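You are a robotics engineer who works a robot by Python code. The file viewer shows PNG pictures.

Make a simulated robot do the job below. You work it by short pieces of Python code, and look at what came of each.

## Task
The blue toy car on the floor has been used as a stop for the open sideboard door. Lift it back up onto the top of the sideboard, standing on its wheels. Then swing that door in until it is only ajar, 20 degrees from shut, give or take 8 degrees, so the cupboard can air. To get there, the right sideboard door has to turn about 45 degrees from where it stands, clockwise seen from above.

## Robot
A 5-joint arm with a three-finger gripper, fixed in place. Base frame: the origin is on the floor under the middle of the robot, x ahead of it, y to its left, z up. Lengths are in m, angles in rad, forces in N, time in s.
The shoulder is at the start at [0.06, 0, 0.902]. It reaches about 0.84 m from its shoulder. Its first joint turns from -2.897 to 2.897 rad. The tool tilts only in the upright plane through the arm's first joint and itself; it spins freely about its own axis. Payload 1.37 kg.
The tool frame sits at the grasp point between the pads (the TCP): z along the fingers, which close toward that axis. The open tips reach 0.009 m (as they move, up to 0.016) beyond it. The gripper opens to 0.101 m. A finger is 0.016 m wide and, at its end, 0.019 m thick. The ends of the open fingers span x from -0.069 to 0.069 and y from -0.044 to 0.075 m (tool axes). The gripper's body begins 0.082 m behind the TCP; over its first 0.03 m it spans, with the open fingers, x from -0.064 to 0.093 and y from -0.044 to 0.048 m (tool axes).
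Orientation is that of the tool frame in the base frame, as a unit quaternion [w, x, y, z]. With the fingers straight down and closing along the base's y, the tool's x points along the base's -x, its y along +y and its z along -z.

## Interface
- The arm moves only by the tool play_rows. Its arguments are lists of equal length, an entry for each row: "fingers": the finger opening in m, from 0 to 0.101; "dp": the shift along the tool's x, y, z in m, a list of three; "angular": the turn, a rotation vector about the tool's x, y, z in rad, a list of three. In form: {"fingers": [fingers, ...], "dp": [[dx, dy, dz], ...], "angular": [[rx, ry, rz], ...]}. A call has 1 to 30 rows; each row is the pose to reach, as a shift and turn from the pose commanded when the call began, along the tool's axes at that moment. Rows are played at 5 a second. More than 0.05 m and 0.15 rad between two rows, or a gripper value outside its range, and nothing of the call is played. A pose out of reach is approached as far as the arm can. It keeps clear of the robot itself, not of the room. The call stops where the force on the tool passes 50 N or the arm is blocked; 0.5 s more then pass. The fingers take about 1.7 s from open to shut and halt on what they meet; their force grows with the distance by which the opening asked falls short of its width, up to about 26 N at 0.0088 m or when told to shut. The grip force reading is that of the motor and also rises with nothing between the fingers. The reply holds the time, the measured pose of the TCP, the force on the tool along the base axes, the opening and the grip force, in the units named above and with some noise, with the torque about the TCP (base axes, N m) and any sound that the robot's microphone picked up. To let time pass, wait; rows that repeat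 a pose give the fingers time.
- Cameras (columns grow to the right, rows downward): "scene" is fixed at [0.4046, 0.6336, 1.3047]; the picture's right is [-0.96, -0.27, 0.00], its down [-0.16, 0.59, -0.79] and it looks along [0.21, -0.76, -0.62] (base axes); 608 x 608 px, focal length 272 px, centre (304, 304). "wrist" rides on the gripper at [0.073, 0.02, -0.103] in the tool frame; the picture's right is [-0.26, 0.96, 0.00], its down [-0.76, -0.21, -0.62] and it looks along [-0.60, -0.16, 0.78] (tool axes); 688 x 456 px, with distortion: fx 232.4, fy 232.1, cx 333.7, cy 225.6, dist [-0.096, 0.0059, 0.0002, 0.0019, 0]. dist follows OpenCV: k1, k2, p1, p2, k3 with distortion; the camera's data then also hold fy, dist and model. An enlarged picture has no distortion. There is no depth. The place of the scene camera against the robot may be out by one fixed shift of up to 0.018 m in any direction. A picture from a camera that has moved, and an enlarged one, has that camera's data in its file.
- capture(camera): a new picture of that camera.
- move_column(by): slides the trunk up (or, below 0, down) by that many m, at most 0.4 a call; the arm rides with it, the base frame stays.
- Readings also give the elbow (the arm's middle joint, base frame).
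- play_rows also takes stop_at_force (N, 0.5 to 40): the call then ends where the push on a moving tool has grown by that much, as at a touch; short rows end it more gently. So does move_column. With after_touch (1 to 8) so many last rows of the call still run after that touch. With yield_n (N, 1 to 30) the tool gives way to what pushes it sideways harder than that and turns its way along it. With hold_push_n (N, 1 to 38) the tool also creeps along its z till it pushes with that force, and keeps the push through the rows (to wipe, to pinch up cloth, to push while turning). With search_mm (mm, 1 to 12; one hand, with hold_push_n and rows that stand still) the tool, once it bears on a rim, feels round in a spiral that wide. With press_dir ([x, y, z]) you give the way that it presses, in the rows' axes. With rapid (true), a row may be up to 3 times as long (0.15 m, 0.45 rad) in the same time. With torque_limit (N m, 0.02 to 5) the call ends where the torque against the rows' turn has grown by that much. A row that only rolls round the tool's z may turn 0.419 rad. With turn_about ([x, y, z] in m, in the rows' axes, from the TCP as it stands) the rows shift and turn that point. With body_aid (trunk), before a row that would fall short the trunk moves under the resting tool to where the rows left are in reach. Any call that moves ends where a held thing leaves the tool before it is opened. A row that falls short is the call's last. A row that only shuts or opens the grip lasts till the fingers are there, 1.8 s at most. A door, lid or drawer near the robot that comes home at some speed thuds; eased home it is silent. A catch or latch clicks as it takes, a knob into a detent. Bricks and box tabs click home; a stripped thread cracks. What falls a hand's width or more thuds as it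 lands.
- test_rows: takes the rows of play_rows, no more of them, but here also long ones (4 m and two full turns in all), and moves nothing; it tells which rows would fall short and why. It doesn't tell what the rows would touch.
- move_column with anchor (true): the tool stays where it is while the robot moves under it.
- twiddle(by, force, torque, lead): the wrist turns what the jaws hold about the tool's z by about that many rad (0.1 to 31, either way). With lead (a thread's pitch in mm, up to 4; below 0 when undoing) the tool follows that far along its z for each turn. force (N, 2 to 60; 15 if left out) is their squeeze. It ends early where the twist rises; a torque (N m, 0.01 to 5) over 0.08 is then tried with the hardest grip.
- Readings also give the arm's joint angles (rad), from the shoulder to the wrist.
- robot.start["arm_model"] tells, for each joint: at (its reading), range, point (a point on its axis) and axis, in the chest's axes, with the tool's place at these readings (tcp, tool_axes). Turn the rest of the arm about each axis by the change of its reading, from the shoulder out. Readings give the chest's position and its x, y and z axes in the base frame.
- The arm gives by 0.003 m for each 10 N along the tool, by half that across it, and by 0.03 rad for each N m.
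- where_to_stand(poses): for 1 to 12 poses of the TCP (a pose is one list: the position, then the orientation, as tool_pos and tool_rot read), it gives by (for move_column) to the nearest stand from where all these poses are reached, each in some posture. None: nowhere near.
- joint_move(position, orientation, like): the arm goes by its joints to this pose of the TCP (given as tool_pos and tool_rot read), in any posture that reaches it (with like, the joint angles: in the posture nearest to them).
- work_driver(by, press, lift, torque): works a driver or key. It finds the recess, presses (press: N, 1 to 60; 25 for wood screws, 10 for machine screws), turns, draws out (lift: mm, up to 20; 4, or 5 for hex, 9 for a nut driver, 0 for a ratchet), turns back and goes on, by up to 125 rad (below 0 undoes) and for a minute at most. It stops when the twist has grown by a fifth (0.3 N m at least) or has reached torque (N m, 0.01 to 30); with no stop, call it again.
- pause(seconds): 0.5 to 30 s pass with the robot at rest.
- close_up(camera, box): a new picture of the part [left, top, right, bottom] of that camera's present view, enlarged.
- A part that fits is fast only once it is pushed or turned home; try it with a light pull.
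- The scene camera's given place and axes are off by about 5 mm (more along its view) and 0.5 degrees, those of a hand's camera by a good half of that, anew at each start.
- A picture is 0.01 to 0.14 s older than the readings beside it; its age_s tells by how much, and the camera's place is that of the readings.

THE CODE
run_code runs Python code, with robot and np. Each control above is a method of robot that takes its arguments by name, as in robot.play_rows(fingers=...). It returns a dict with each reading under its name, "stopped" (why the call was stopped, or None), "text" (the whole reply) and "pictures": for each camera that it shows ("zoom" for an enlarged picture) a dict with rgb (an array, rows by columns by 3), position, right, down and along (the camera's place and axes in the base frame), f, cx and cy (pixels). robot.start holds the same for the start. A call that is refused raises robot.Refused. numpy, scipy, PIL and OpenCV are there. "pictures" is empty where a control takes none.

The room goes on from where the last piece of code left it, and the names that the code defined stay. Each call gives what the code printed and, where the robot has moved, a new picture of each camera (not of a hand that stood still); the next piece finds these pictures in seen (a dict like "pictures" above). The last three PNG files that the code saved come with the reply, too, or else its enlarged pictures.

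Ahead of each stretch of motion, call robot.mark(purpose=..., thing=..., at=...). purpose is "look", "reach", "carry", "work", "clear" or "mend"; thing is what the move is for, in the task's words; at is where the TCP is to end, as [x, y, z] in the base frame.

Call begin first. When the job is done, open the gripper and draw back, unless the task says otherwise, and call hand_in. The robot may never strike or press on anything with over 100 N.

Request:
begin()

```text
The code runs in /workdir/runs/start0.
clock: 0.0
tool_pos: [0.2405, -0.3852, 1.0479]
tool_rot: [-0.001, 0.0, 1.0, 0.0]
wrist_force: [0.3, 0.3, -0.1]
moment: [0.02, 0.0, -0.01]
finger_gap: 0.098
finger_force: 0.0
joint angles: [1.131, 0.438, 0.0, 0.922, 0.0, 1.782, -1.131]
elbow: [0.137, -0.1586, 1.1946]
trunk travel left (down, up): [-0.301, 0.289]
chest position: [-0.001, -0.0002, 0.9024]
chest axes: [[1.0, 0.0, 0.0006], [0.0, 1.0, 0.0003], [-0.0006, -0.0003, 1.0]]
at 0 s; pictures: scene, wrist
```

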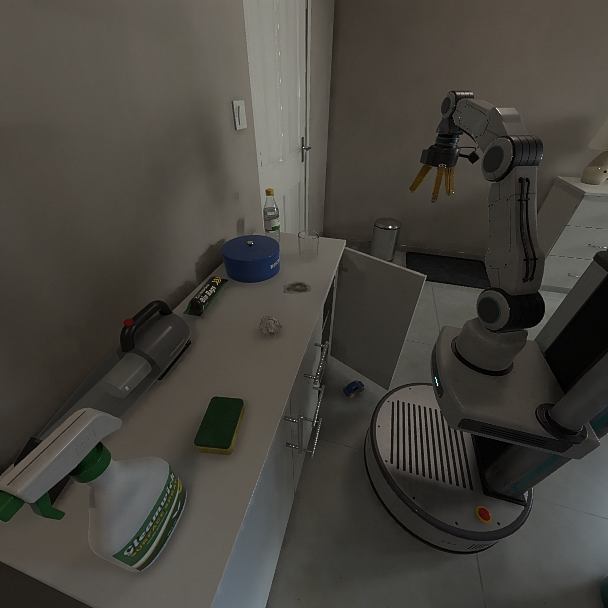

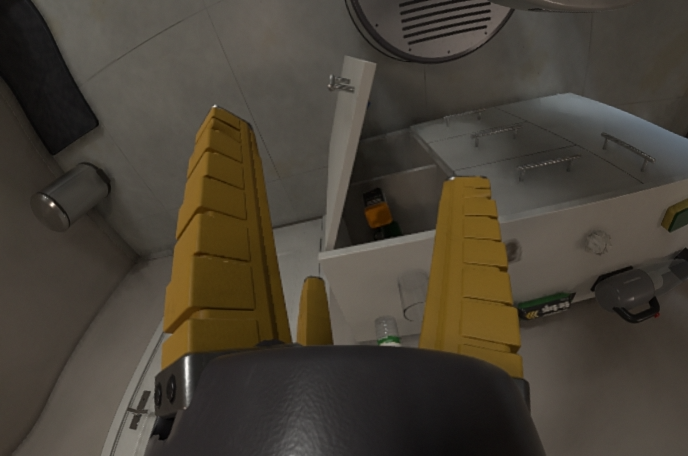

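```python
import json
print(robot.start.keys())
print(robot.start['arm_model'])
print(robot.start['text'])
for k,v in robot.start['pictures'].items():
    print(k,{a:b for a,b in v.items() if a!='rgb'})
r=robot.close_up(camera='scene',box=[300,330,420,450])
z1=r['pictures']['zoom']
print({a:b for a,b in z1.items() if a!='rgb'}, z1['rgb'].shape)
r=robot.close_up(camera='scene',box=[240,210,460,430])
z2=r['pictures']['zoom']
```

```text
dict_keys(['stopped', 'text', 'clock', 'tool_pos', 'tool_rot', 'wrist_force', 'moment', 'finger_gap', 'finger_force', 'joint angles', 'elbow', 'trunk travel left (down, up)', 'chest position', 'chest axes', 'pictures', 'arm_model'])
{'at': [1.13062, 0.43808, 0.0, 0.92153, 0.0, 1.78198, -1.13062], 'range': [[-2.86234, 2.86234], [-1.46608, 2.05949], [0.0, 0.0], [0.03491, 2.56563], [0.0, 0.0], [-2.00713, 2.00713], [-3.00197, 3.00197]], 'point': [[0.0605, 0.0002, -0.1563], [0.0606, 0.0003, 0.0], [0.079, -0.0386, 0.0918], [0.1353, -0.1579, 0.2911], [0.1673, -0.2258, 0.343], [0.2419, -0.3841, 0.3805], [0.2419, -0.3841, 0.3105]], 'axis': [[-0.0006, -0.0003, -1.0], [0.9047, 0.4261, -0.0007], [0.0, 0.0, 0.0], [0.9047, 0.4261, -0.0007], [0.0, 0.0, 0.0], [0.9047, 0.4261, -0.0007], [-0.0006, -0.0003, -1.0]], 'slides': [False, False, False, False, False, False, False], 'tcp': [0.2418, -0.3842, 0.1456], 'tool_axes': [[-1.0, 0.0, 0.0006], [0.0, 1.0, -0.0003], [-0.0006, -0.0003, -1.0]]}
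clock: 0.0
tool_pos: [0.2405, -0.3852, 1.0479]
tool_rot: [-0.001, 0.0, 1.0, 0.0]
wrist_force: [0.3, 0.3, -0.1]
moment: [0.02, 0.0, -0.01]
finger_gap: 0.098
finger_force: 0.0
joint angles: [1.131, 0.438, 0.0, 0.922, 0.0, 1.782, -1.131]
elbow: [0.137, -0.1586, 1.1946]
trunk travel left (down, up): [-0.301, 0.289]
chest position: [-0.001, -0.0002, 0.9024]
chest axes: [[1.0, 0.0, 0.0006], [0.0, 1.0, 0.0003], [-0.0006, -0.0003, 1.0]]
scene {'position': array([0.4046, 0.6336, 1.3047]), 'right': array([-0.9639, -0.2663,  0.    ]), 'down': array([-0.1642,  0.5945, -0.7871]), 'along': array([ 0.2096, -0.7587, -0.6168]), 'f': 271.8, 'cx': 304.0, 'cy': 304.0, 'age_s': 0.138}
wrist {'position': array([ 0.1663, -0.365 ,  1.1521]), 'right': array([ 0.2651,  0.9642, -0.0011]), 'down': array([ 0.7569, -0.2075,  0.6197]), 'along': array([ 0.5973, -0.1651, -0.7848]), 'f': 232.4, 'cx': 333.7, 'cy': 225.6, 'fy': 232.1, 'dist': array([-0.096 ,  0.0059,  0.0002,  0.0019,  0.    ]), 'model': 'radial', 'age_s': 0.12}
{'position': array([0.4046, 0.6336, 1.3047]), 'right': array([-0.9639, -0.2663,  0.    ]), 'down': array([-0.1642,  0.5945, -0.7871]), 'along': array([ 0.2096, -0.7587, -0.6168]), 'f': 1377.0, 'cx': 20.3, 'cy': -131.7, 'age_s': 0.138} (608, 608, 3)
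at 0 s; pictures: 002_zoom.png, 003_zoom.png
```

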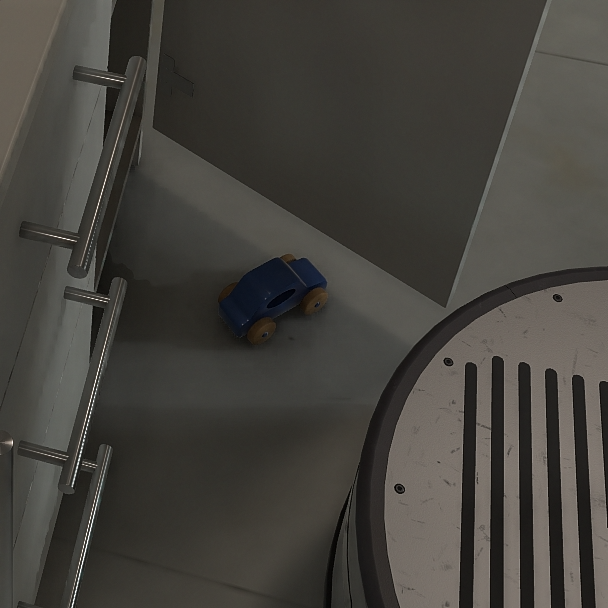

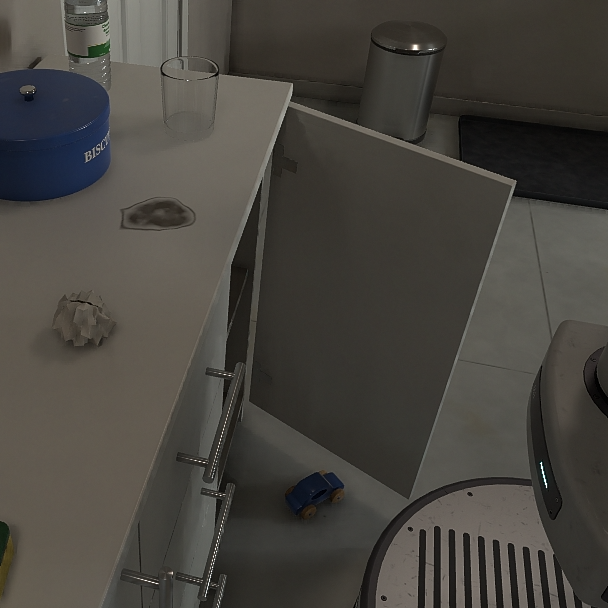

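```python
import cv2
from PIL import Image, ImageDraw
from scipy.spatial.transform import Rotation as Rot
S0=robot.start['pictures']['scene']; W0=robot.start['pictures']['wrist']
def ray(c,u,v):
    fy=c.get('fy',c['f'])
    if 'dist' in c and c['dist'] is not None:
        K=np.array([[c['f'],0,c['cx']],[0,fy,c['cy']],[0,0,1.]])
        p=cv2.undistortPointsIter(np.array([[[u,v]]],float),K,np.array(c['dist'],float),None,None,(cv2.TERM_CRITERIA_COUNT|cv2.TERM_CRITERIA_EPS,100,1e-9))[0,0]
    else:
        p=((u-c['cx'])/c['f'],(v-c['cy'])/fy)
    d=np.array(c['right'])*p[0]+np.array(c['down'])*p[1]+np.array(c['along'])
    return np.array(c['position'],float),d/np.linalg.norm(d)
def onz(c,u,v,z):
    o,d=ray(c,u,v); return o+d*(z-o[2])/d[2]
def proj(c,P):
    q=np.array(P,float)-c['position']
    x,y,z=q@c['right'],q@c['down'],q@c['along']
    x/=z;y/=z
    fy=c.get('fy',c['f'])
    if 'dist' in c and c['dist'] is not None:
        k1,k2,p1,p2,k3=c['dist']; r2=x*x+y*y
        s=1+k1*r2+k2*r2**2+k3*r2**3
        x,y=x*s+2*p1*x*y+p2*(r2+2*x*x),y*s+p1*(r2+2*y*y)+2*p2*x*y
    return np.array([c['cx']+c['f']*x,c['cy']+fy*y])
def tri(*rs):
    A=np.zeros((3,3));b=np.zeros(3)
    for o,d in rs:
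        M=np.eye(3)-np.outer(d,d);A+=M;b+=M@o
    p=np.linalg.solve(A,b)
    return p,[float(np.linalg.norm(np.cross(p-o,d))) for o,d in rs]
np.set_printoptions(precision=4,suppress=True)
r=robot.close_up(camera='wrist',box=[290,30,490,280]); w1=r['pictures']['zoom']
print({a:b for a,b in w1.items() if a!='rgb'}, w1['rgb'].shape)
r=robot.close_up(camera='wrist',box=[390,60,688,350]); w2=r['pictures']['zoom']
print({a:b for a,b in w2.items() if a!='rgb'}, w2['rgb'].shape)
r=robot.close_up(camera='scene',box=[335,370,375,410]); z3=r['pictures']['zoom']
print({a:b for a,b in z3.items() if a!='rgb'}, z3['rgb'].shape)
```

```text
{'position': array([ 0.1663, -0.365 ,  1.1521]), 'right': array([ 0.2651,  0.9642, -0.0011]), 'down': array([ 0.7569, -0.2075,  0.6197]), 'along': array([ 0.5973, -0.1651, -0.7848]), 'f': 371.9, 'cx': 239.0, 'cy': 360.5, 'age_s': 0.12} (452, 688, 3)
{'position': array([ 0.1663, -0.365 ,  1.1521]), 'right': array([ 0.2651,  0.9642, -0.0011]), 'down': array([ 0.7569, -0.2075,  0.6197]), 'along': array([ 0.5973, -0.1651, -0.7848]), 'f': 228.0, 'cx': 115.4, 'cy': 261.2, 'age_s': 0.12} (452, 688, 3)
{'position': array([0.4046, 0.6336, 1.3047]), 'right': array([-0.9639, -0.2663,  0.    ]), 'down': array([-0.1642,  0.5945, -0.7871]), 'along': array([ 0.2096, -0.7587, -0.6168]), 'f': 4131.1, 'cx': -471.2, 'cy': -1003.2, 'age_s': 0.138} (608, 608, 3)
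at 0 s; pictures: 004_zoom.png, 005_zoom.png, 006_zoom.png
```

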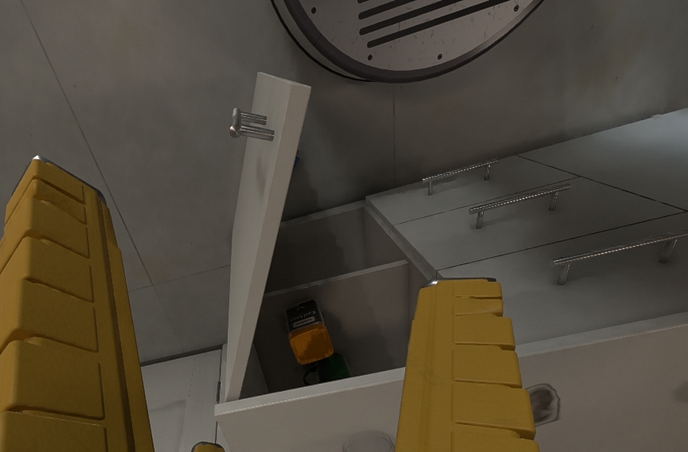

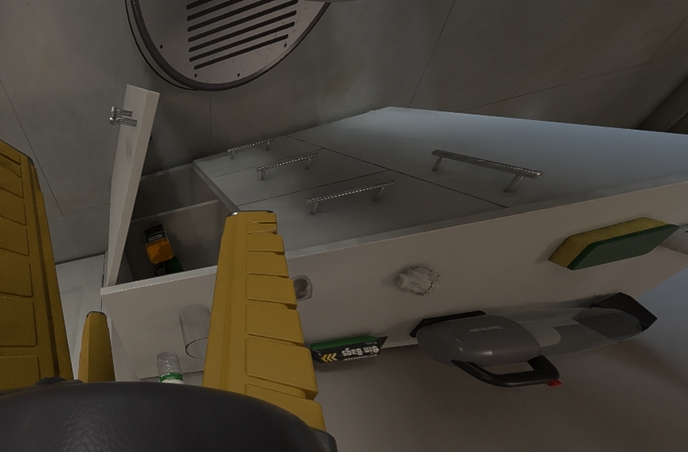

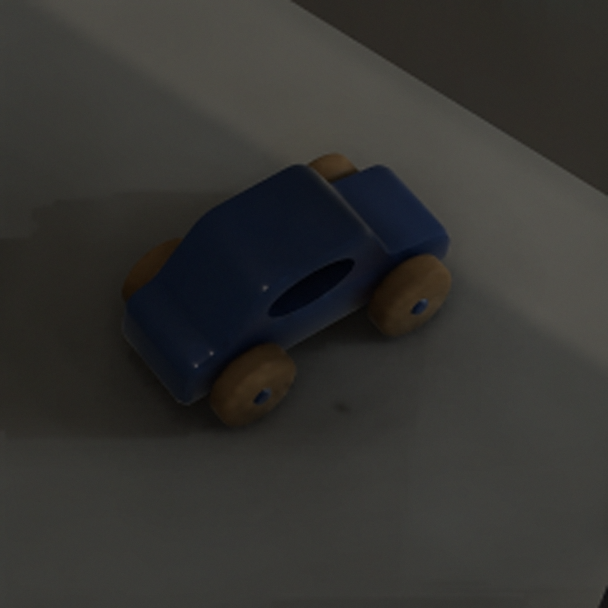

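```python
# door top free corner (inner face, +y side), sideboard top corner
print('door top free inner',tri(ray(z2,511,184),ray(w1,311,86)))
print('door top free outer',tri(ray(z2,517,180),ray(w1,293,83)))
print('sideboard corner',tri(ray(z2,293,83),ray(w1,216,415)))
print('door bottom free outer',tri(ray(z1,448,306),ray(w1,258,72)))
print('paper',tri(ray(z2,82,319),ray(w2,417,279)))
print('handle top drawer L',tri(ray(z1,136,60),ray(w1,555,264)))
print('handle top drawer R',tri(ray(z1,77,273),ray(w2,394,183)))
print('handle mid drawer L',tri(ray(z1,119,282),ray(w1,470,210)))
print('handle mid drawer R',tri(ray(z1,66,489),ray(w1,570,186)))
for nm,(u,v) in dict(hubA=(263,397),hubB=(421,306)).items():
    for z in (0.012,0.015,0.018): print(nm,z,onz(z3,u,v,z))
for nm,(u,v) in dict(r1=(265,288),r2=(365,231),r3=(303,165),r4=(205,215)).items():
    for z in (0.045,0.05,0.055,0.06): print(nm,z,onz(z3,u,v,z))
```

```text
door top free inner (array([ 0.1974, -0.3109,  0.7626]), [0.0029677145868925417, 0.0029677145868924563])
door top free outer (array([ 0.19  , -0.3248,  0.7622]), [0.0015737399593851256, 0.0015737399593850011])
sideboard corner (array([ 0.5258, -0.4975,  0.7877]), [0.0028072957351873195, 0.0028072957351873073])
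door bottom free outer (array([ 0.1915, -0.3259,  0.0284]), [0.00424079584674189, 0.004240795846741885])
paper (array([0.6345, 0.1419, 0.811 ]), [0.0016726439622106314, 0.0016726439622107184])
handle top drawer L (array([0.498 , 0.0082, 0.6532]), [0.0014976319053021795, 0.001497631905302178])
handle top drawer R (array([0.4975, 0.1768, 0.6531]), [0.0005666641945095022, 0.0005666641945096438])
handle mid drawer L (array([0.4969, 0.006 , 0.4087]), [0.003571976063117342, 0.0035719760631173865])
handle mid drawer R (array([0.4969, 0.1767, 0.414 ]), [0.002736551943373656, 0.002736551943373762])
hubA 0.012 [ 0.3792 -0.2508  0.012 ]
hubA 0.015 [ 0.3793 -0.2488  0.015 ]
hubA 0.018 [ 0.3793 -0.2467  0.018 ]
hubB 0.012 [ 0.3291 -0.3033  0.012 ]
hubB 0.015 [ 0.3292 -0.3011  0.015 ]
hubB 0.018 [ 0.3294 -0.2989  0.018 ]
r1 0.045 [ 0.3849 -0.2721  0.045 ]
r1 0.05 [ 0.385  -0.2685  0.05  ]
r1 0.055 [ 0.3851 -0.2649  0.055 ]
r1 0.06 [ 0.3851 -0.2613  0.06  ]
r2 0.045 [ 0.3535 -0.3053  0.045 ]
r2 0.05 [ 0.3537 -0.3016  0.05  ]
r2 0.055 [ 0.3539 -0.2978  0.055 ]
r2 0.06 [ 0.3541 -0.2941  0.06  ]
r3 0.045 [ 0.3784 -0.3276  0.045 ]
r3 0.05 [ 0.3785 -0.3238  0.05  ]
r3 0.055 [ 0.3786 -0.32    0.055 ]
r3 0.06 [ 0.3787 -0.3162  0.06  ]
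r4 0.045 [ 0.4097 -0.2968  0.045 ]
r4 0.05 [ 0.4096 -0.2931  0.05  ]
r4 0.055 [ 0.4096 -0.2894  0.055 ]
r4 0.06 [ 0.4096 -0.2857  0.06  ]
at 0 s; pictures: none, as the robot has not moved
```

```python
r=robot.close_up(camera='scene',box=[395,80,525,210]); z4=r['pictures']['zoom']
r=robot.close_up(camera='scene',box=[170,200,370,400]); z5=r['pictures']['zoom']
r=robot.close_up(camera='scene',box=[325,225,435,335]); z6=r['pictures']['zoom']
```

```text
at 0 s; pictures: 007_zoom.png, 008_zoom.png, 009_zoom.png
```

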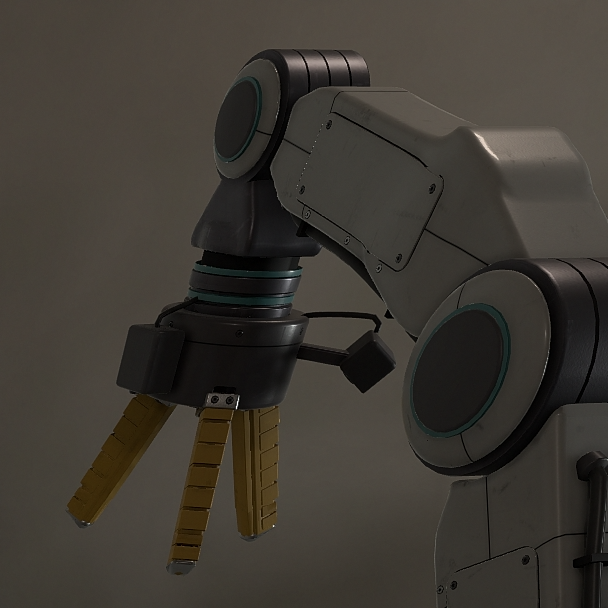

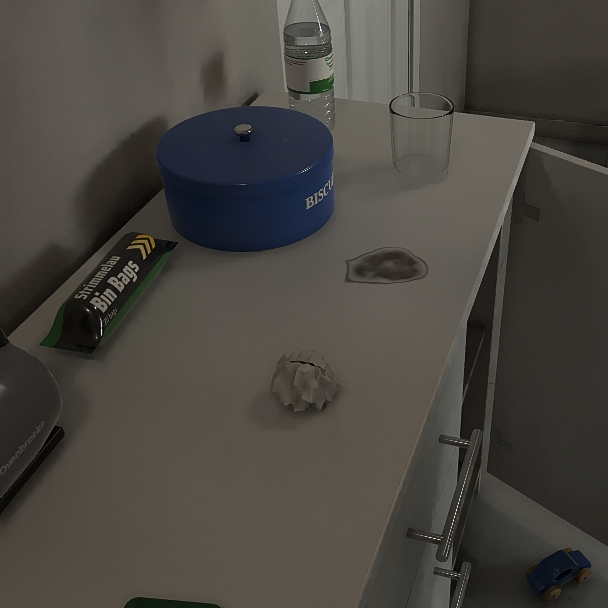

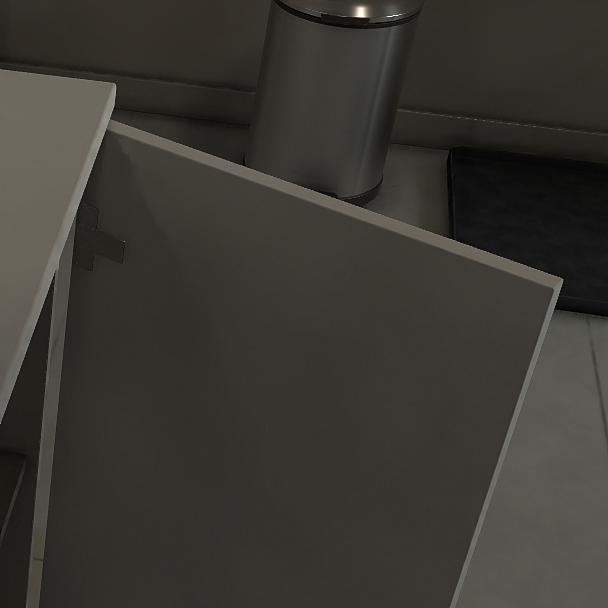

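```python
H=0.7877
for nm,(u,v) in dict(stainL=(346,275),stainR=(428,268),stainN=(385,283),stainF=(390,247),glass=(420,168),tinN=(250,250),tinR=(333,205),paper=(305,400),bags=(150,290),edge1=(535,122),edge2=(365,590),corner_back=(265,92)).items():
    print(nm,onz(z5,u,v,H))
ZD=0.7624
print('scene door inner',onz(z6,554,289,ZD),onz(z6,106,129,ZD))
print('scene door outer',onz(z6,563,280,ZD),onz(z6,111,120,ZD))
print('wrist door inner',onz(w1,311,86,ZD),onz(w1,239,399,ZD))
print('wrist door outer',onz(w1,293,83,ZD),onz(w1,225,401,ZD))
print('wrist top edge',onz(w2,101,295,H),onz(w2,687,186,H))
for P in ([0.2405,-0.3852,1.0479],[0.2405,-0.3852,1.283],[0.137,-0.1586,1.1946],[0.1663,-0.365,1.1521],[0.2405,-0.3852,1.13]):
    print(P,proj(z4,P))
ax=np.array([0.9047,0.4261,0])
for s in (0.03,0.04,0.05,0.06,-0.04,-0.05):
    print(s,proj(z4,np.array([0.2405,-0.3852,1.283])+s*ax),proj(z4,np.array([0.137,-0.1586,1.1946])+s*ax))
r=robot.close_up(camera='wrist',box=[315,45,390,120]); w3=r['pictures']['zoom']
r=robot.close_up(camera='wrist',box=[295,210,370,280]); w4=r['pictures']['zoom']
r=robot.close_up(camera='scene',box=[405,155,465,215]); z7=r['pictures']['zoom']
```

```text
stainL [ 0.6637 -0.0544  0.7877]
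stainR [ 0.5813 -0.0909  0.7877]
stainN [ 0.6187 -0.0514  0.7877]
stainF [ 0.6333 -0.1199  0.7877]
glass [ 0.6485 -0.3115  0.7877]
tinN [ 0.784  -0.0719  0.7877]
tinR [ 0.7269 -0.1909  0.7877]
paper [0.6365 0.1398 0.7877]
bags [0.8546 0.0268 0.7877]
edge1 [ 0.5235 -0.4914  0.7877]
edge2 [0.5252 0.3108 0.7877]
corner_back [ 0.9435 -0.4872  0.7877]
scene door inner [ 0.1993 -0.3074  0.7624] [ 0.5245 -0.4613  0.7624]
scene door outer [ 0.1926 -0.3209  0.7624] [ 0.5231 -0.4782  0.7624]
wrist door inner [ 0.1945 -0.3102  0.7624] [ 0.5317 -0.4659  0.7624]
wrist door outer [ 0.1885 -0.3245  0.7624] [ 0.5302 -0.4867  0.7624]
wrist top edge [ 0.5306 -0.5     0.7877] [0.5382 0.4875 0.7877]
[0.2405, -0.3852, 1.0479] [183.0265 513.9082]
[0.2405, -0.3852, 1.283] [300.3966  98.1853]
[0.137, -0.1586, 1.1946] [546.9209 341.6741]
[0.1663, -0.365, 1.1521] [360.104  358.9106]
[0.2405, -0.3852, 1.13] [219.4433 384.9204]
0.03 [254.0435  98.4368] [491.6023 343.5866]
0.04 [238.4818  98.5213] [473.0004 344.2297]
0.05 [222.8644  98.606 ] [454.3166 344.8757]
0.06 [207.1908  98.6911] [435.5501 345.5245]
-0.04 [361.4371  97.8541] [619.5629 339.1627]
-0.05 [376.5628  97.7721] [637.5275 338.5416]
at 0 s; pictures: 010_zoom.png, 011_zoom.png, 012_zoom.png
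```

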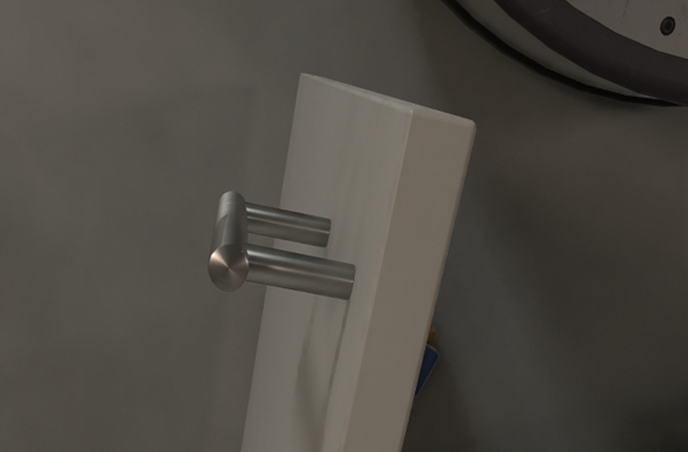

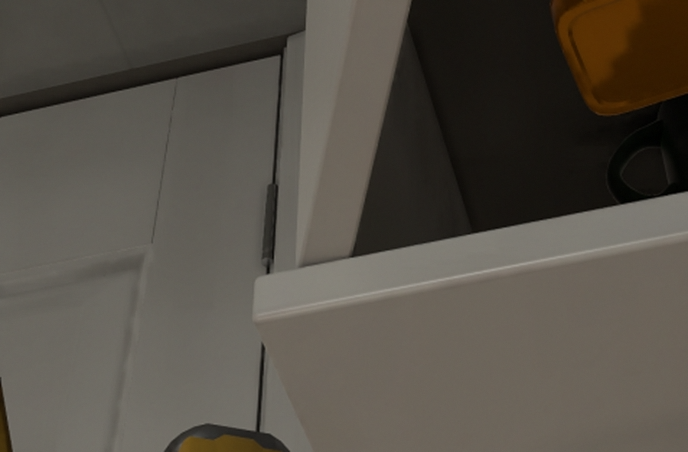

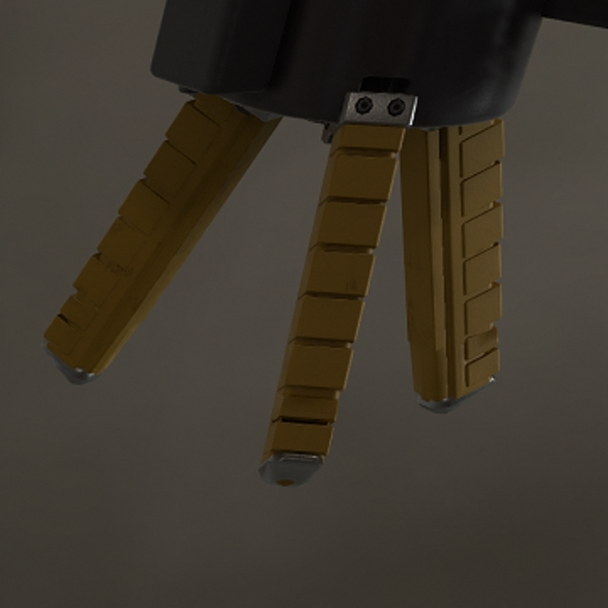

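```python
def Rdown(yaw):
    x=np.array([np.cos(yaw),np.sin(yaw),0.]);z=np.array([0,0,-1.]);return np.column_stack([x,np.cross(z,x),z])
def quat(R):
    q=Rot.from_matrix(R).as_quat();return [q[3],q[0],q[1],q[2]]
def Rq(q): return Rot.from_quat([q[1],q[2],q[3],q[0]]).as_matrix()
cmd={'p':np.array(robot.start['tool_pos'],float),'R':Rq(robot.start['tool_rot'])}
def mkrows(Ps,yaws,fs):
    R0=cmd['R'];p0=cmd['p']
    dp=[(R0.T@(np.array(p)-p0)).tolist() for p in Ps]
    an=[Rot.from_matrix(R0.T@(Rdown(y) if np.isscalar(y) else y)).as_rotvec().tolist() for y in yaws]
    return dict(fingers=[float(f) for f in fs],dp=dp,angular=an)
def play(Ps,yaws,fs,**kw):
    r=robot.play_rows(**mkrows(Ps,yaws,fs),**kw)
    if r['stopped'] is None:
        cmd['p']=np.array(Ps[-1],float);cmd['R']=Rdown(yaws[-1]) if np.isscalar(yaws[-1]) else yaws[-1]
    else:
        cmd['p']=np.array(r['tool_pos'],float);cmd['R']=Rq(r['tool_rot'])
    print(r['text']);return r
def ease(n,a=0.25):
    t=np.linspace(0,1,2001);v=np.minimum(1,np.minimum(t/a,(1-t)/a));s=np.cumsum(v);s/=s[-1]
    return np.interp(np.arange(1,n+1)/n,t,s)
print('chest corner',onz(S0,443,327,0.72),onz(S0,443,327,0.68))
yawc=np.radians(46.3)
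print(robot.where_to_stand(poses=[[0.365,-0.285,0.02]+quat(Rdown(yawc)),[0.365,-0.285,0.5]+quat(Rdown(yawc))])['text'])
print(robot.where_to_stand(poses=[[0.61,0.03,0.81]+quat(Rdown(np.pi/2)),[0.61,0.03,0.9]+quat(Rdown(np.pi/2))])['text'])
n=22;s=ease(n,0.22)
p0=cmd['p'].copy();p1=np.array([0.368,-0.278,0.81])
sx=1-(1-s)**1.6
Ps=[np.array([p0[0]+(p1[0]-p0[0])*a,p0[1]+(p1[1]-p0[1])*a,p0[2]+(p1[2]-p0[2])*b**1.4]) for a,b in zip(sx,s)]
yaws=[np.pi+(yawc-np.pi)*a for a in s]
fs=[0.098]*n
print(np.abs(np.diff(yaws)).max())
print(robot.test_rows(**mkrows(Ps,yaws,fs))['text'])
```

```text
chest corner [ 0.1503 -0.089   0.72  ] [ 0.1329 -0.1384  0.68  ]
by: -0.3
by: 0.2
0.13598515209303175
every row is in reach
at 0 s; pictures: scene, wrist
```

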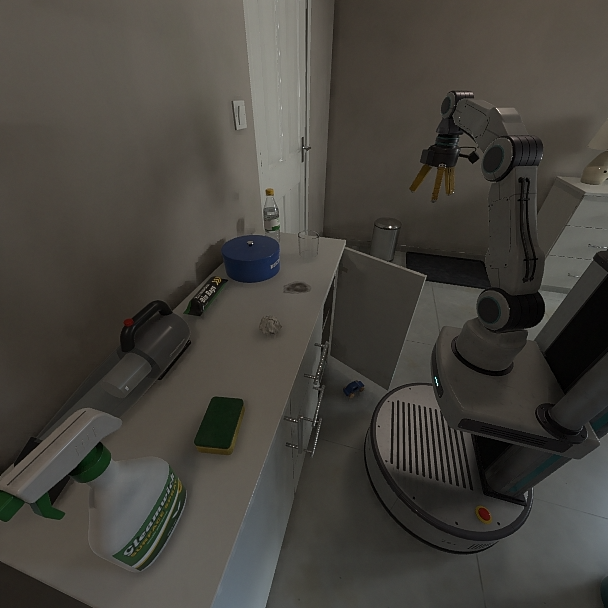

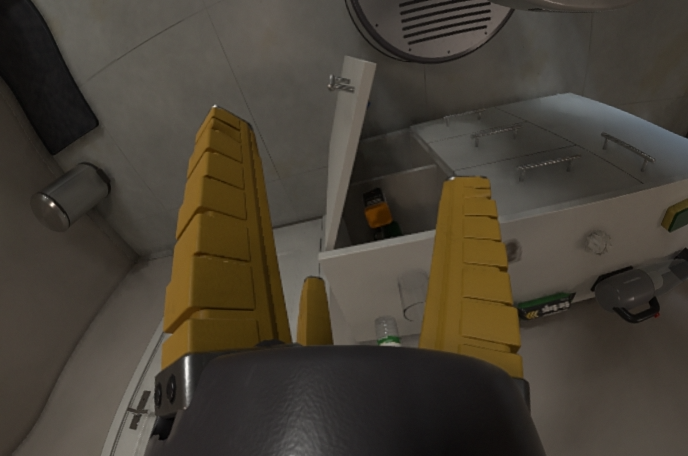

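```python
robot.mark(purpose='reach',thing='blue toy car',at=[0.372,-0.293,0.022])
r=play(Ps,yaws,fs)
```

```text
clock: 4.7
tool_pos: [0.3691, -0.2773, 0.8113]
tool_rot: [0.0, 0.92, 0.392, 0.0]
wrist_force: [0.0, 0.1, -1.2]
moment: [0.0, -0.03, 0.02]
finger_gap: 0.0957
finger_force: 0.5
joint angles: [0.728, 0.485, 0.0, 1.772, 0.0, 0.885, 1.607]
elbow: [0.2017, -0.1257, 1.1843]
joints allow a turn about the tool's z of: [1.396, -4.538]
trunk travel left (down, up): [-0.301, 0.289]
chest position: [-0.0006, -0.0, 0.9024]
chest axes: [[1.0, 0.0, 0.0002], [0.0, 1.0, 0.0001], [-0.0002, -0.0001, 1.0]]
at 5 s; pictures: scene, wrist
```

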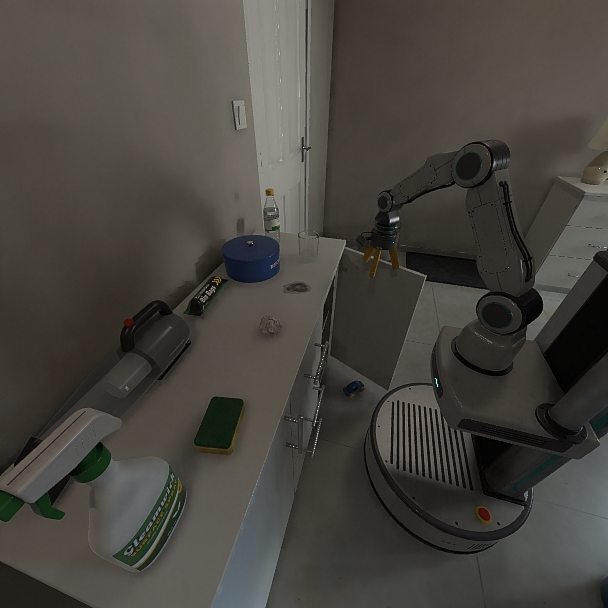

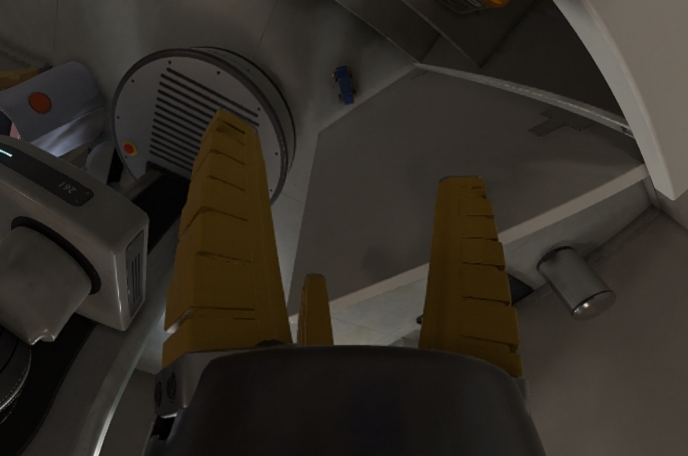

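```python
W1=seen['wrist'];S1=seen['scene']
print('door top inner',onz(W1,335,298,ZD),onz(W1,420,266,ZD),onz(W1,510,229,ZD),onz(W1,640,167,ZD))
print('door bottom',onz(W1,319,133,0.03),onz(W1,418,68,0.03))
r=robot.close_up(camera='wrist',box=[310,55,380,115]); w5=r['pictures']['zoom']
r=robot.close_up(camera='wrist',box=[500,80,688,260]); w6=r['pictures']['zoom']
```

```text
door top inner [ 0.2429 -0.3515  0.7624] [ 0.3309 -0.3958  0.7624] [ 0.4082 -0.4338  0.7624] [ 0.5196 -0.4878  0.7624]
door bottom [ 0.1833 -0.3203  0.03  ] [ 0.5415 -0.4917  0.03  ]
at 5 s; pictures: 019_zoom.png, 020_zoom.png
```

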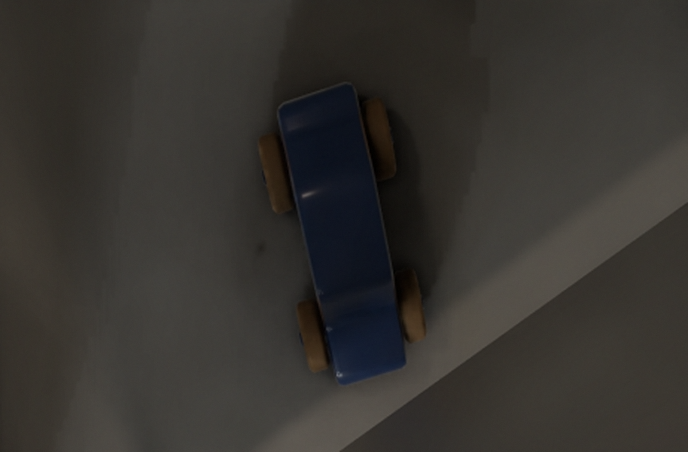

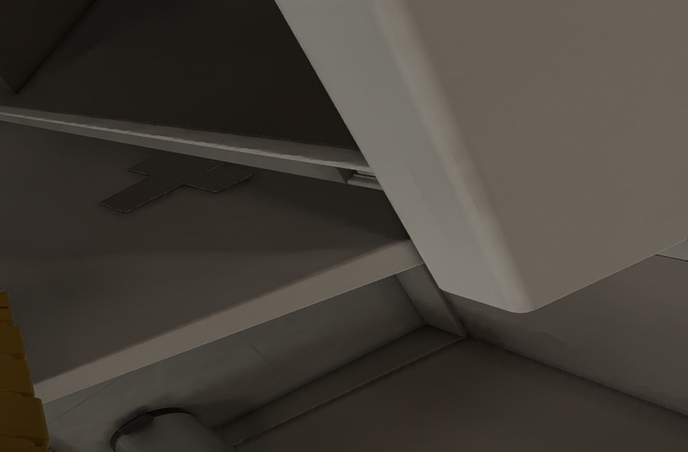

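```python
wh=[onz(w5,u,v,0.018) for u,v in [(275,173),(381,139),(312,336),(413,306)]]
print(np.array(wh),np.mean(wh,0))
d=(wh[0]+wh[1]-wh[2]-wh[3])/2;print(np.degrees(np.arctan2(d[1],d[0])),np.linalg.norm(d),np.linalg.norm(wh[0]-wh[1]))
bd=[onz(w5,u,v,0.03) for u,v in [(277,104),(353,81),(337,386),(407,366)]]
print(np.array(bd),np.mean(bd,0),np.linalg.norm(bd[0]-bd[1]),np.linalg.norm(bd[0]-bd[2]))
print('spot',onz(w5,261,248,0),onz(z3,341,406,0))
print('top corner',tri(ray(w6,524,312),ray(w4,254,318)),tri(ray(w6,524,312),ray(w4,254,318),ray(z6,115,84)))
print('top corner low',tri(ray(w6,440,289),ray(w4,256,277)))
for z in (0.762,0.766,0.77,0.774): print(z,onz(w6,40,383,z),onz(w6,408,240,z))
```

```text
[[ 0.374  -0.2756  0.018 ]
 [ 0.4117 -0.3123  0.018 ]
 [ 0.3239 -0.328   0.018 ]
 [ 0.3617 -0.365   0.018 ]] [ 0.3678 -0.3202  0.018 ]
46.355052846970125 0.0725558051437921 0.052642333864309596
[[ 0.3983 -0.262   0.03  ]
 [ 0.4239 -0.2878  0.03  ]
 [ 0.3127 -0.3499  0.03  ]
 [ 0.3388 -0.3757  0.03  ]] [ 0.3684 -0.3189  0.03  ] 0.036345186239161796 0.12272543894891709
spot [ 0.3419 -0.2867  0.    ] [ 0.3517 -0.2628  0.    ]
top corner (array([ 0.5154, -0.496 ,  0.8006]), [0.0005298520225118294, 0.0005298520225120263]) (array([ 0.5217, -0.4992,  0.7919]), [0.00786121164313303, 0.002160866771311629, 0.008065195908599332])
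top corner low (array([ 0.5146, -0.4961,  0.7814]), [0.0007318200214966169, 0.0007318200214965159])
0.762 [ 0.401  -0.4311  0.762 ] [ 0.5248 -0.4896  0.762 ]
0.766 [ 0.4019 -0.426   0.766 ] [ 0.5224 -0.4829  0.766 ]
0.77 [ 0.4027 -0.4208  0.77  ] [ 0.52   -0.4762  0.77  ]
0.774 [ 0.4036 -0.4157  0.774 ] [ 0.5176 -0.4695  0.774 ]
at 5 s; pictures: none, as the robot has not moved
```

```python
r=robot.move_column(by=-0.295);print(r['text'])
cmd['p'][2]-=0.295
```

```text
clock: 8.8
tool_pos: [0.3687, -0.2765, 0.5158]
tool_rot: [0.001, 0.919, 0.394, 0.001]
wrist_force: [0.3, 0.7, 0.8]
moment: [0.01, 0.0, -0.02]
finger_gap: 0.0957
finger_force: 0.4
joint angles: [0.73, 0.483, 0.0, 1.772, 0.0, 0.887, 1.604]
elbow: [0.1993, -0.1246, 0.8907]
trunk travel left (down, up): [-0.006, 0.584]
chest position: [-0.0006, 0.0002, 0.6076]
chest axes: [[1.0, 0.0, 0.0003], [0.0, 1.0, 0.0001], [-0.0003, -0.0001, 1.0]]
at 9 s; pictures: scene, wrist
```

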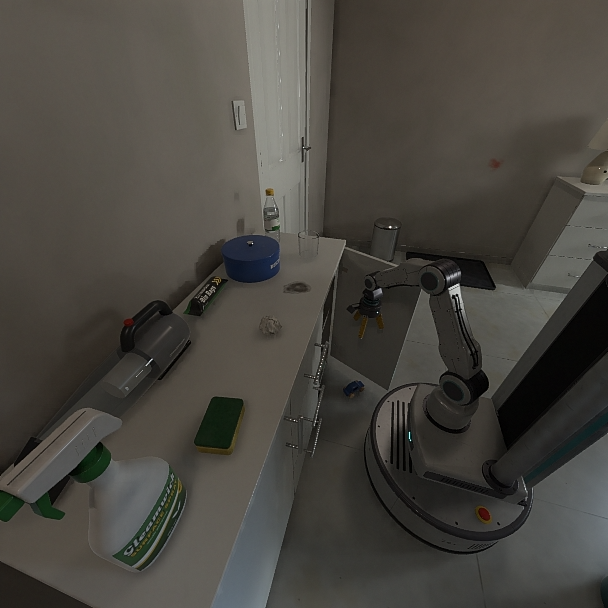

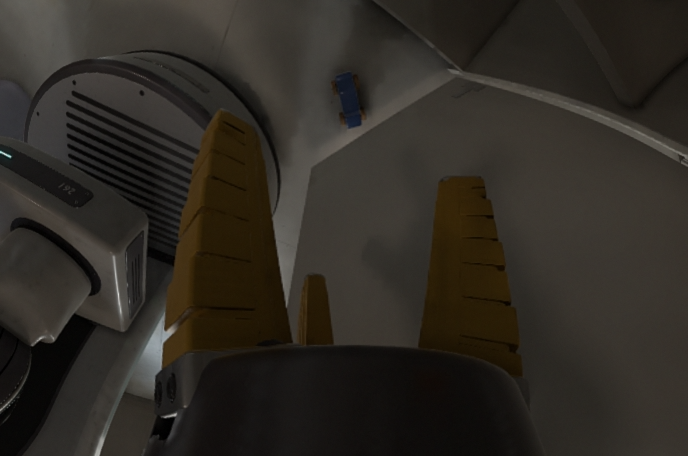

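```python
W2=seen['wrist'];S2=seen['scene']
r=robot.close_up(camera='wrist',box=[310,62,390,138]); w7=r['pictures']['zoom']
r=robot.close_up(camera='wrist',box=[280,40,490,190]); w8=r['pictures']['zoom']
r=robot.close_up(camera='scene',box=[335,260,420,345]); z8=r['pictures']['zoom']
```

```text
at 9 s; pictures: 023_zoom.png, 024_zoom.png, 025_zoom.png
```

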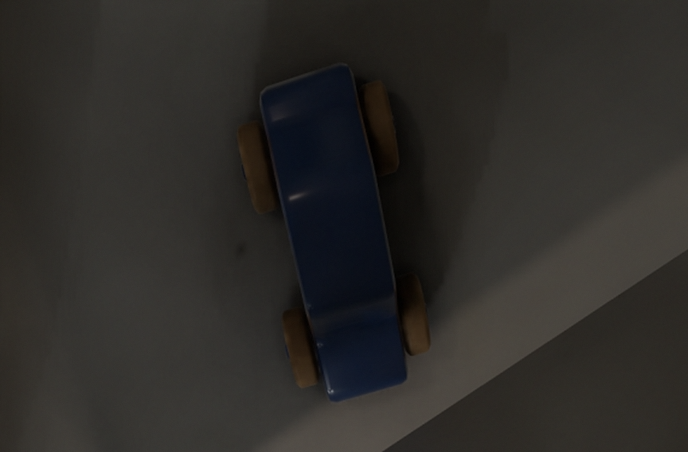

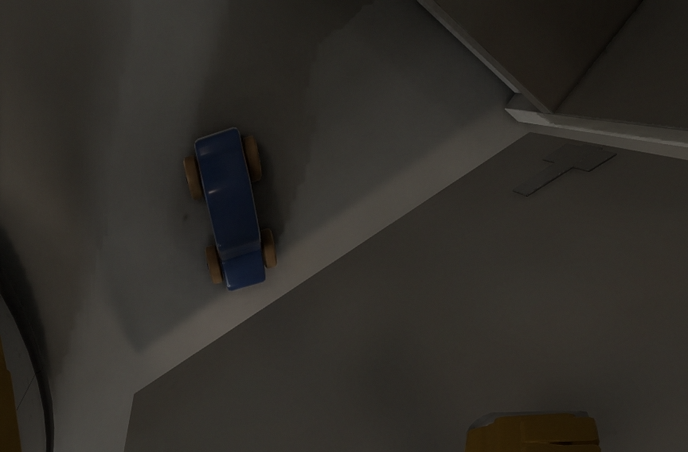

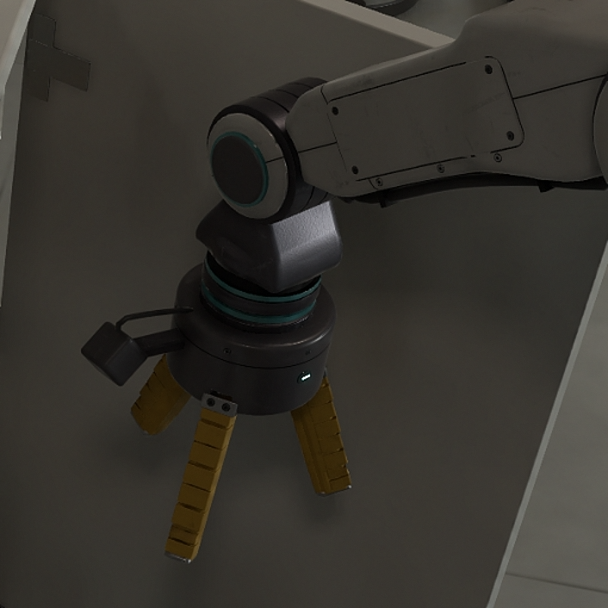

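```python
from scipy.optimize import least_squares
def adj(c,x):
    # x: shift (camera axes), rotation (camera axes)
    c2=dict(c);M=np.column_stack([c['right'],c['down'],c['along']])
    c2['position']=c['position']+M@x[:3]
    M2=M@Rot.from_rotvec(x[3:]).as_matrix()
    c2['right'],c2['down'],c2['along']=M2.T
    return c2
def is_scene(c): return np.allclose(c['position'],S0['position'])
obs={
 'spot':[(z3,341,406),(w5,261,248),(w7,240,250)],
 'topcorner':[(w6,524,312),(w4,254,318),(z6,115,84)],
 'topcornerlow':[(w6,440,289),(w4,256,277),(z6,114,107)],
 'doorTI':[(w3,476,123),(z6,554,289)],
 'doorTO':[(w3,413,110),(z6,563,280)],
 'doorBI':[(w8,134,393),(z1,443,307),(W1,319,133)],
 'doorBO':[(w3,302,73),(z1,449,303)],
 'h1':[(z1,136,60),(w1,555,264)],
 'h2':[(z1,77,273),(w2,394,183)],
 'h3':[(z1,119,282),(w1,470,210)],
 'h4':[(z1,66,489),(w1,570,186)],
 'paper':[(z2,82,319),(w2,417,279)],
 'hingeTa':[(z6,125,241),(w6,124,213)],
 'hingeTb':[(z6,123,264),(w6,100,204)],
 'hingeBa':[(z1,194,82),(w8,526,195)],
 'hingeBb':[(z1,193,96),(w8,513,189)],
}
names=list(obs)
def fit(obs,zfix={'spot':0.0}):
    names=list(obs)
    P0=np.concatenate([tri(*[ray(*o) for o in obs[k]])[0] for k in names])
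    def res(x):
        out=list(x[:3]/0.012)+list(x[3:6]/0.009)+list(x[6:9]/0.003)+list(x[9:12]/0.005)
        for i,k in enumerate(names):
            P=x[12+3*i:15+3*i]
            if k in zfix: out.append((P[2]-zfix[k])/0.0005)
            for c,u,v in obs[k]:
                cc=adj(c,x[:6] if is_scene(c) else x[6:12])
                sig=np.hypot(1.2,c['f']*(0.0005 if is_scene(c) else 0.002))
                out+=list((proj(cc,P)-[u,v])/sig)
        return np.array(out)
    s=least_squares(res,np.r_[np.zeros(12),P0])
    print('cost',s.cost,len(s.fun),s.x[:6],s.x[6:12])
    return s.x[:6],s.x[6:12],{k:s.x[12+3*i:15+3*i] for i,k in enumerate(names)}
xs,xw,PT=fit(obs)
for k in PT: print(k,PT[k])
def C(c): return adj(c,xs if is_scene(c) else xw)
for cam,pts in ((w5,[(275,173),(381,139),(312,336),(413,306)]),(w7,[(256,168),(381,129),(299,349),(415,315)])):
    wh=[onz(C(cam),u,v,0.018) for u,v in pts];print(np.mean(wh,0))
    d=(wh[0]+wh[1]-wh[2]-wh[3])/2;print(np.degrees(np.arctan2(d[1],d[0])),np.linalg.norm(d),np.linalg.norm(wh[0]-wh[1]))
print('hubA',tri(ray(C(z3),263,397),ray(C(w7),241,171)))
print('hubB',tri(ray(C(z3),421,306),ray(C(w7),286,352)))
print('roof rear near',tri(ray(C(z3),365,231),ray(C(w7),307,310)))
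print('roof rear far',tri(ray(C(z3),303,165),ray(C(w7),392,290)))
print('tail far',tri(ray(C(z3),386,167),ray(C(w7),406,381)))
print('tail near',tri(ray(C(z3),448,234),ray(C(w7),331,401)))
```

```text
cost 4.602227808225908 85 [ 0.0072 -0.0022  0.0012  0.0082  0.0028 -0.0063] [-0.0012 -0.0017 -0.0019 -0.0035 -0.0003  0.0019]
spot [ 0.3408 -0.2866 -0.    ]
topcorner [ 0.5171 -0.4985  0.7992]
topcornerlow [ 0.5162 -0.4984  0.7797]
doorTI [ 0.1932 -0.3125  0.7758]
doorTO [ 0.1864 -0.3271  0.7754]
doorBI [ 0.1958 -0.315   0.0736]
doorBO [ 0.1884 -0.3269  0.0664]
h1 [0.4908 0.0007 0.6635]
h2 [0.4896 0.168  0.6606]
h3 [ 0.49   -0.0015  0.4244]
h4 [0.4894 0.1673 0.427 ]
paper [0.6275 0.1339 0.8175]
hingeTa [ 0.4903 -0.4488  0.688 ]
hingeTb [ 0.4908 -0.4521  0.6648]
hingeBa [ 0.491  -0.4493  0.1882]
hingeBb [ 0.4915 -0.4505  0.1649]
[ 0.3668 -0.3202  0.018 ]
46.25957579122118 0.0726556240838231 0.05268355842334863
[ 0.3672 -0.3204  0.018 ]
46.530454283645 0.0730338802739529 0.05317409508630992
hubA (array([ 0.3688, -0.2706,  0.0171]), [9.064831998693528e-05, 9.064831998696237e-05])
hubB (array([ 0.3184, -0.3242,  0.0166]), [3.746479424754932e-05, 3.746479424751476e-05])
roof rear near (array([ 0.3445, -0.3166,  0.0615]), [0.0008271085030367739, 0.0008271085030367024])
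roof rear far (array([ 0.3686, -0.3434,  0.0559]), [0.00025378498163533395, 0.0002537849816353949])
tail far (array([ 0.3374, -0.3768,  0.0229]), [0.0001957960329970499, 0.0001957960329970932])
tail near (array([ 0.3126, -0.3519,  0.0246]), [6.424227080648452e-05, 6.424227080655997e-05])
at 9 s; pictures: none, as the robot has not moved
```

```python
cc=np.array([0.367,-0.3203,0]);yc=np.radians(46.4)
ca=np.array([np.cos(yc),np.sin(yc),0]);cb=np.array([np.sin(yc),-np.cos(yc),0]);ez=np.array([0,0,1.])
def projN(c,P):
    q=P-c['position'];x,y,z=q@c['right'],q@c['down'],q@c['along'];x=x/z;y=y/z
    fy=c.get('fy',c['f'])
    if 'dist' in c and c['dist'] is not None:
        k1,k2,p1,p2,k3=c['dist']; r2=x*x+y*y;s=1+k1*r2+k2*r2**2+k3*r2**3
        x,y=x*s+2*p1*x*y+p2*(r2+2*x*x),y*s+p1*(r2+2*y*y)+2*p2*x*y
    return (c['cx']+c['f']*x).astype(np.float32),(c['cy']+fy*y).astype(np.float32)
def rect(c,o,a,b,ar,br,ppm=5000,gam=0.55,grid=0.01):
    A=np.arange(ar[0],ar[1],1/ppm);B=np.arange(br[1],br[0],-1/ppm)
    P=o+A[None,:,None]*a+B[:,None,None]*b
    u,v=projN(c,P);im=cv2.remap(np.ascontiguousarray(c['rgb']).astype(np.uint8),u,v,cv2.INTER_CUBIC)
    im=(255*(im/255.)**gam).astype(np.uint8);I=Image.fromarray(im);D=ImageDraw.Draw(I,'RGBA')
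    for g in np.arange(np.ceil(ar[0]/grid),ar[1]/grid):
        x=(g*grid-ar[0])*ppm;D.line([x,0,x,I.size[1]],fill=(255,255,255,60));D.text((x+2,2),'%d'%round(g*grid*1000),fill=(255,255,0,255))
    for g in np.arange(np.ceil(br[0]/grid),br[1]/grid):
        y=(br[1]-g*grid)*ppm;D.line([0,y,I.size[0],y],fill=(255,255,255,60));D.text((2,y),'%d'%round(g*grid*1000),fill=(255,255,0,255))
    return I
rect(C(z3),cc-0.018*cb,ca,ez,(-0.08,0.08),(-0.02,0.09)).save('side.png')
# finger at tool angle 210 in the start pose: base direction (0.866,-0.5)
t0=np.array([0.2405,-0.3852,1.0479])
rect(C(z7),t0,np.array([-0.866,0.5,0]),ez,(-0.09,0.02),(-0.03,0.11)).save('fing.png')
rect(C(z4),t0,np.array([-1.,0,0]),ez,(-0.1,0.12),(-0.03,0.3),ppm=2500).save('hand.png')
```

```text
at 9 s; pictures: side.png, fing.png, hand.png
```

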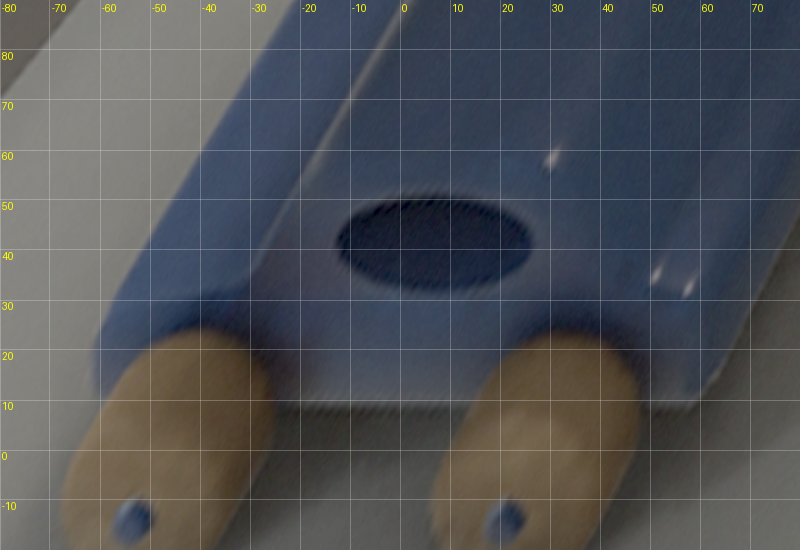

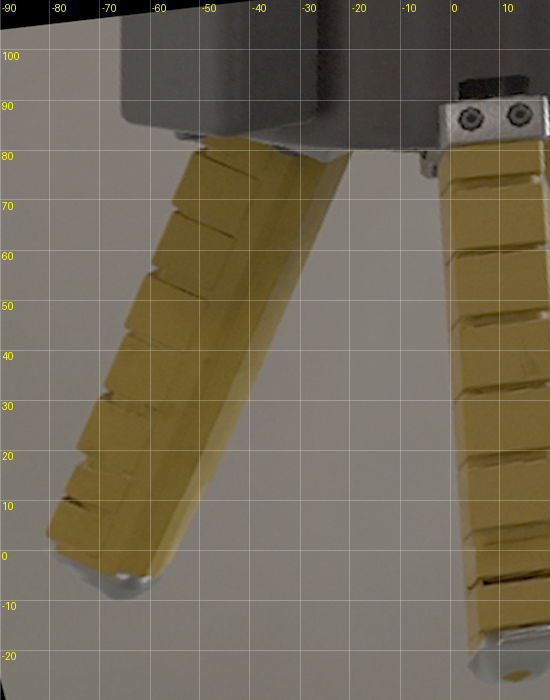

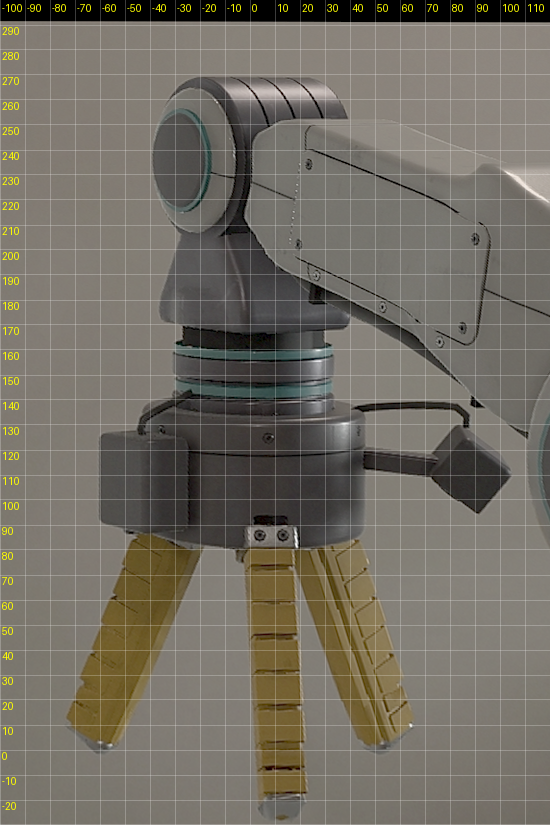

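```python
yg=np.radians(16.4)
G=cc+0.0225*ca+np.array([0,0,0.052])
n=14;s=ease(n,0.28)
p0=cmd['p'].copy();p1=np.array([G[0],G[1],0.115])
Ps=[p0+(p1-p0)*a for a in s];yaws=[yawc+(yg-yawc)*a for a in s];fs=[0.098+(0.082-0.098)*a for a in s]
t=robot.test_rows(**mkrows(Ps+[G],yaws+[yg],fs+[0.082]))['text'];print(t)
if 'every row' in t:
    robot.mark(purpose='reach',thing='blue toy car',at=G.tolist())
    r=play(Ps,yaws,fs)
```

```text
every row is in reach
clock: 11.9
tool_pos: [0.3836, -0.3018, 0.1154]
tool_rot: [-0.001, 0.99, 0.144, -0.001]
wrist_force: [-0.2, -0.3, -0.4]
moment: [0.01, 0.0, -0.02]
finger_gap: 0.0812
finger_force: 1.7
joint angles: [0.752, 1.503, 0.0, 1.372, 0.0, 0.271, 2.098]
elbow: [0.3065, -0.2331, 0.5953]
joints allow a turn about the tool's z of: [0.873, -5.061]
trunk travel left (down, up): [-0.006, 0.584]
chest position: [-0.0004, -0.0, 0.6076]
chest axes: [[1.0, 0.0, 0.0], [0.0, 1.0, 0.0003], [0.0, -0.0003, 1.0]]
at 12 s; pictures: scene, wrist
```

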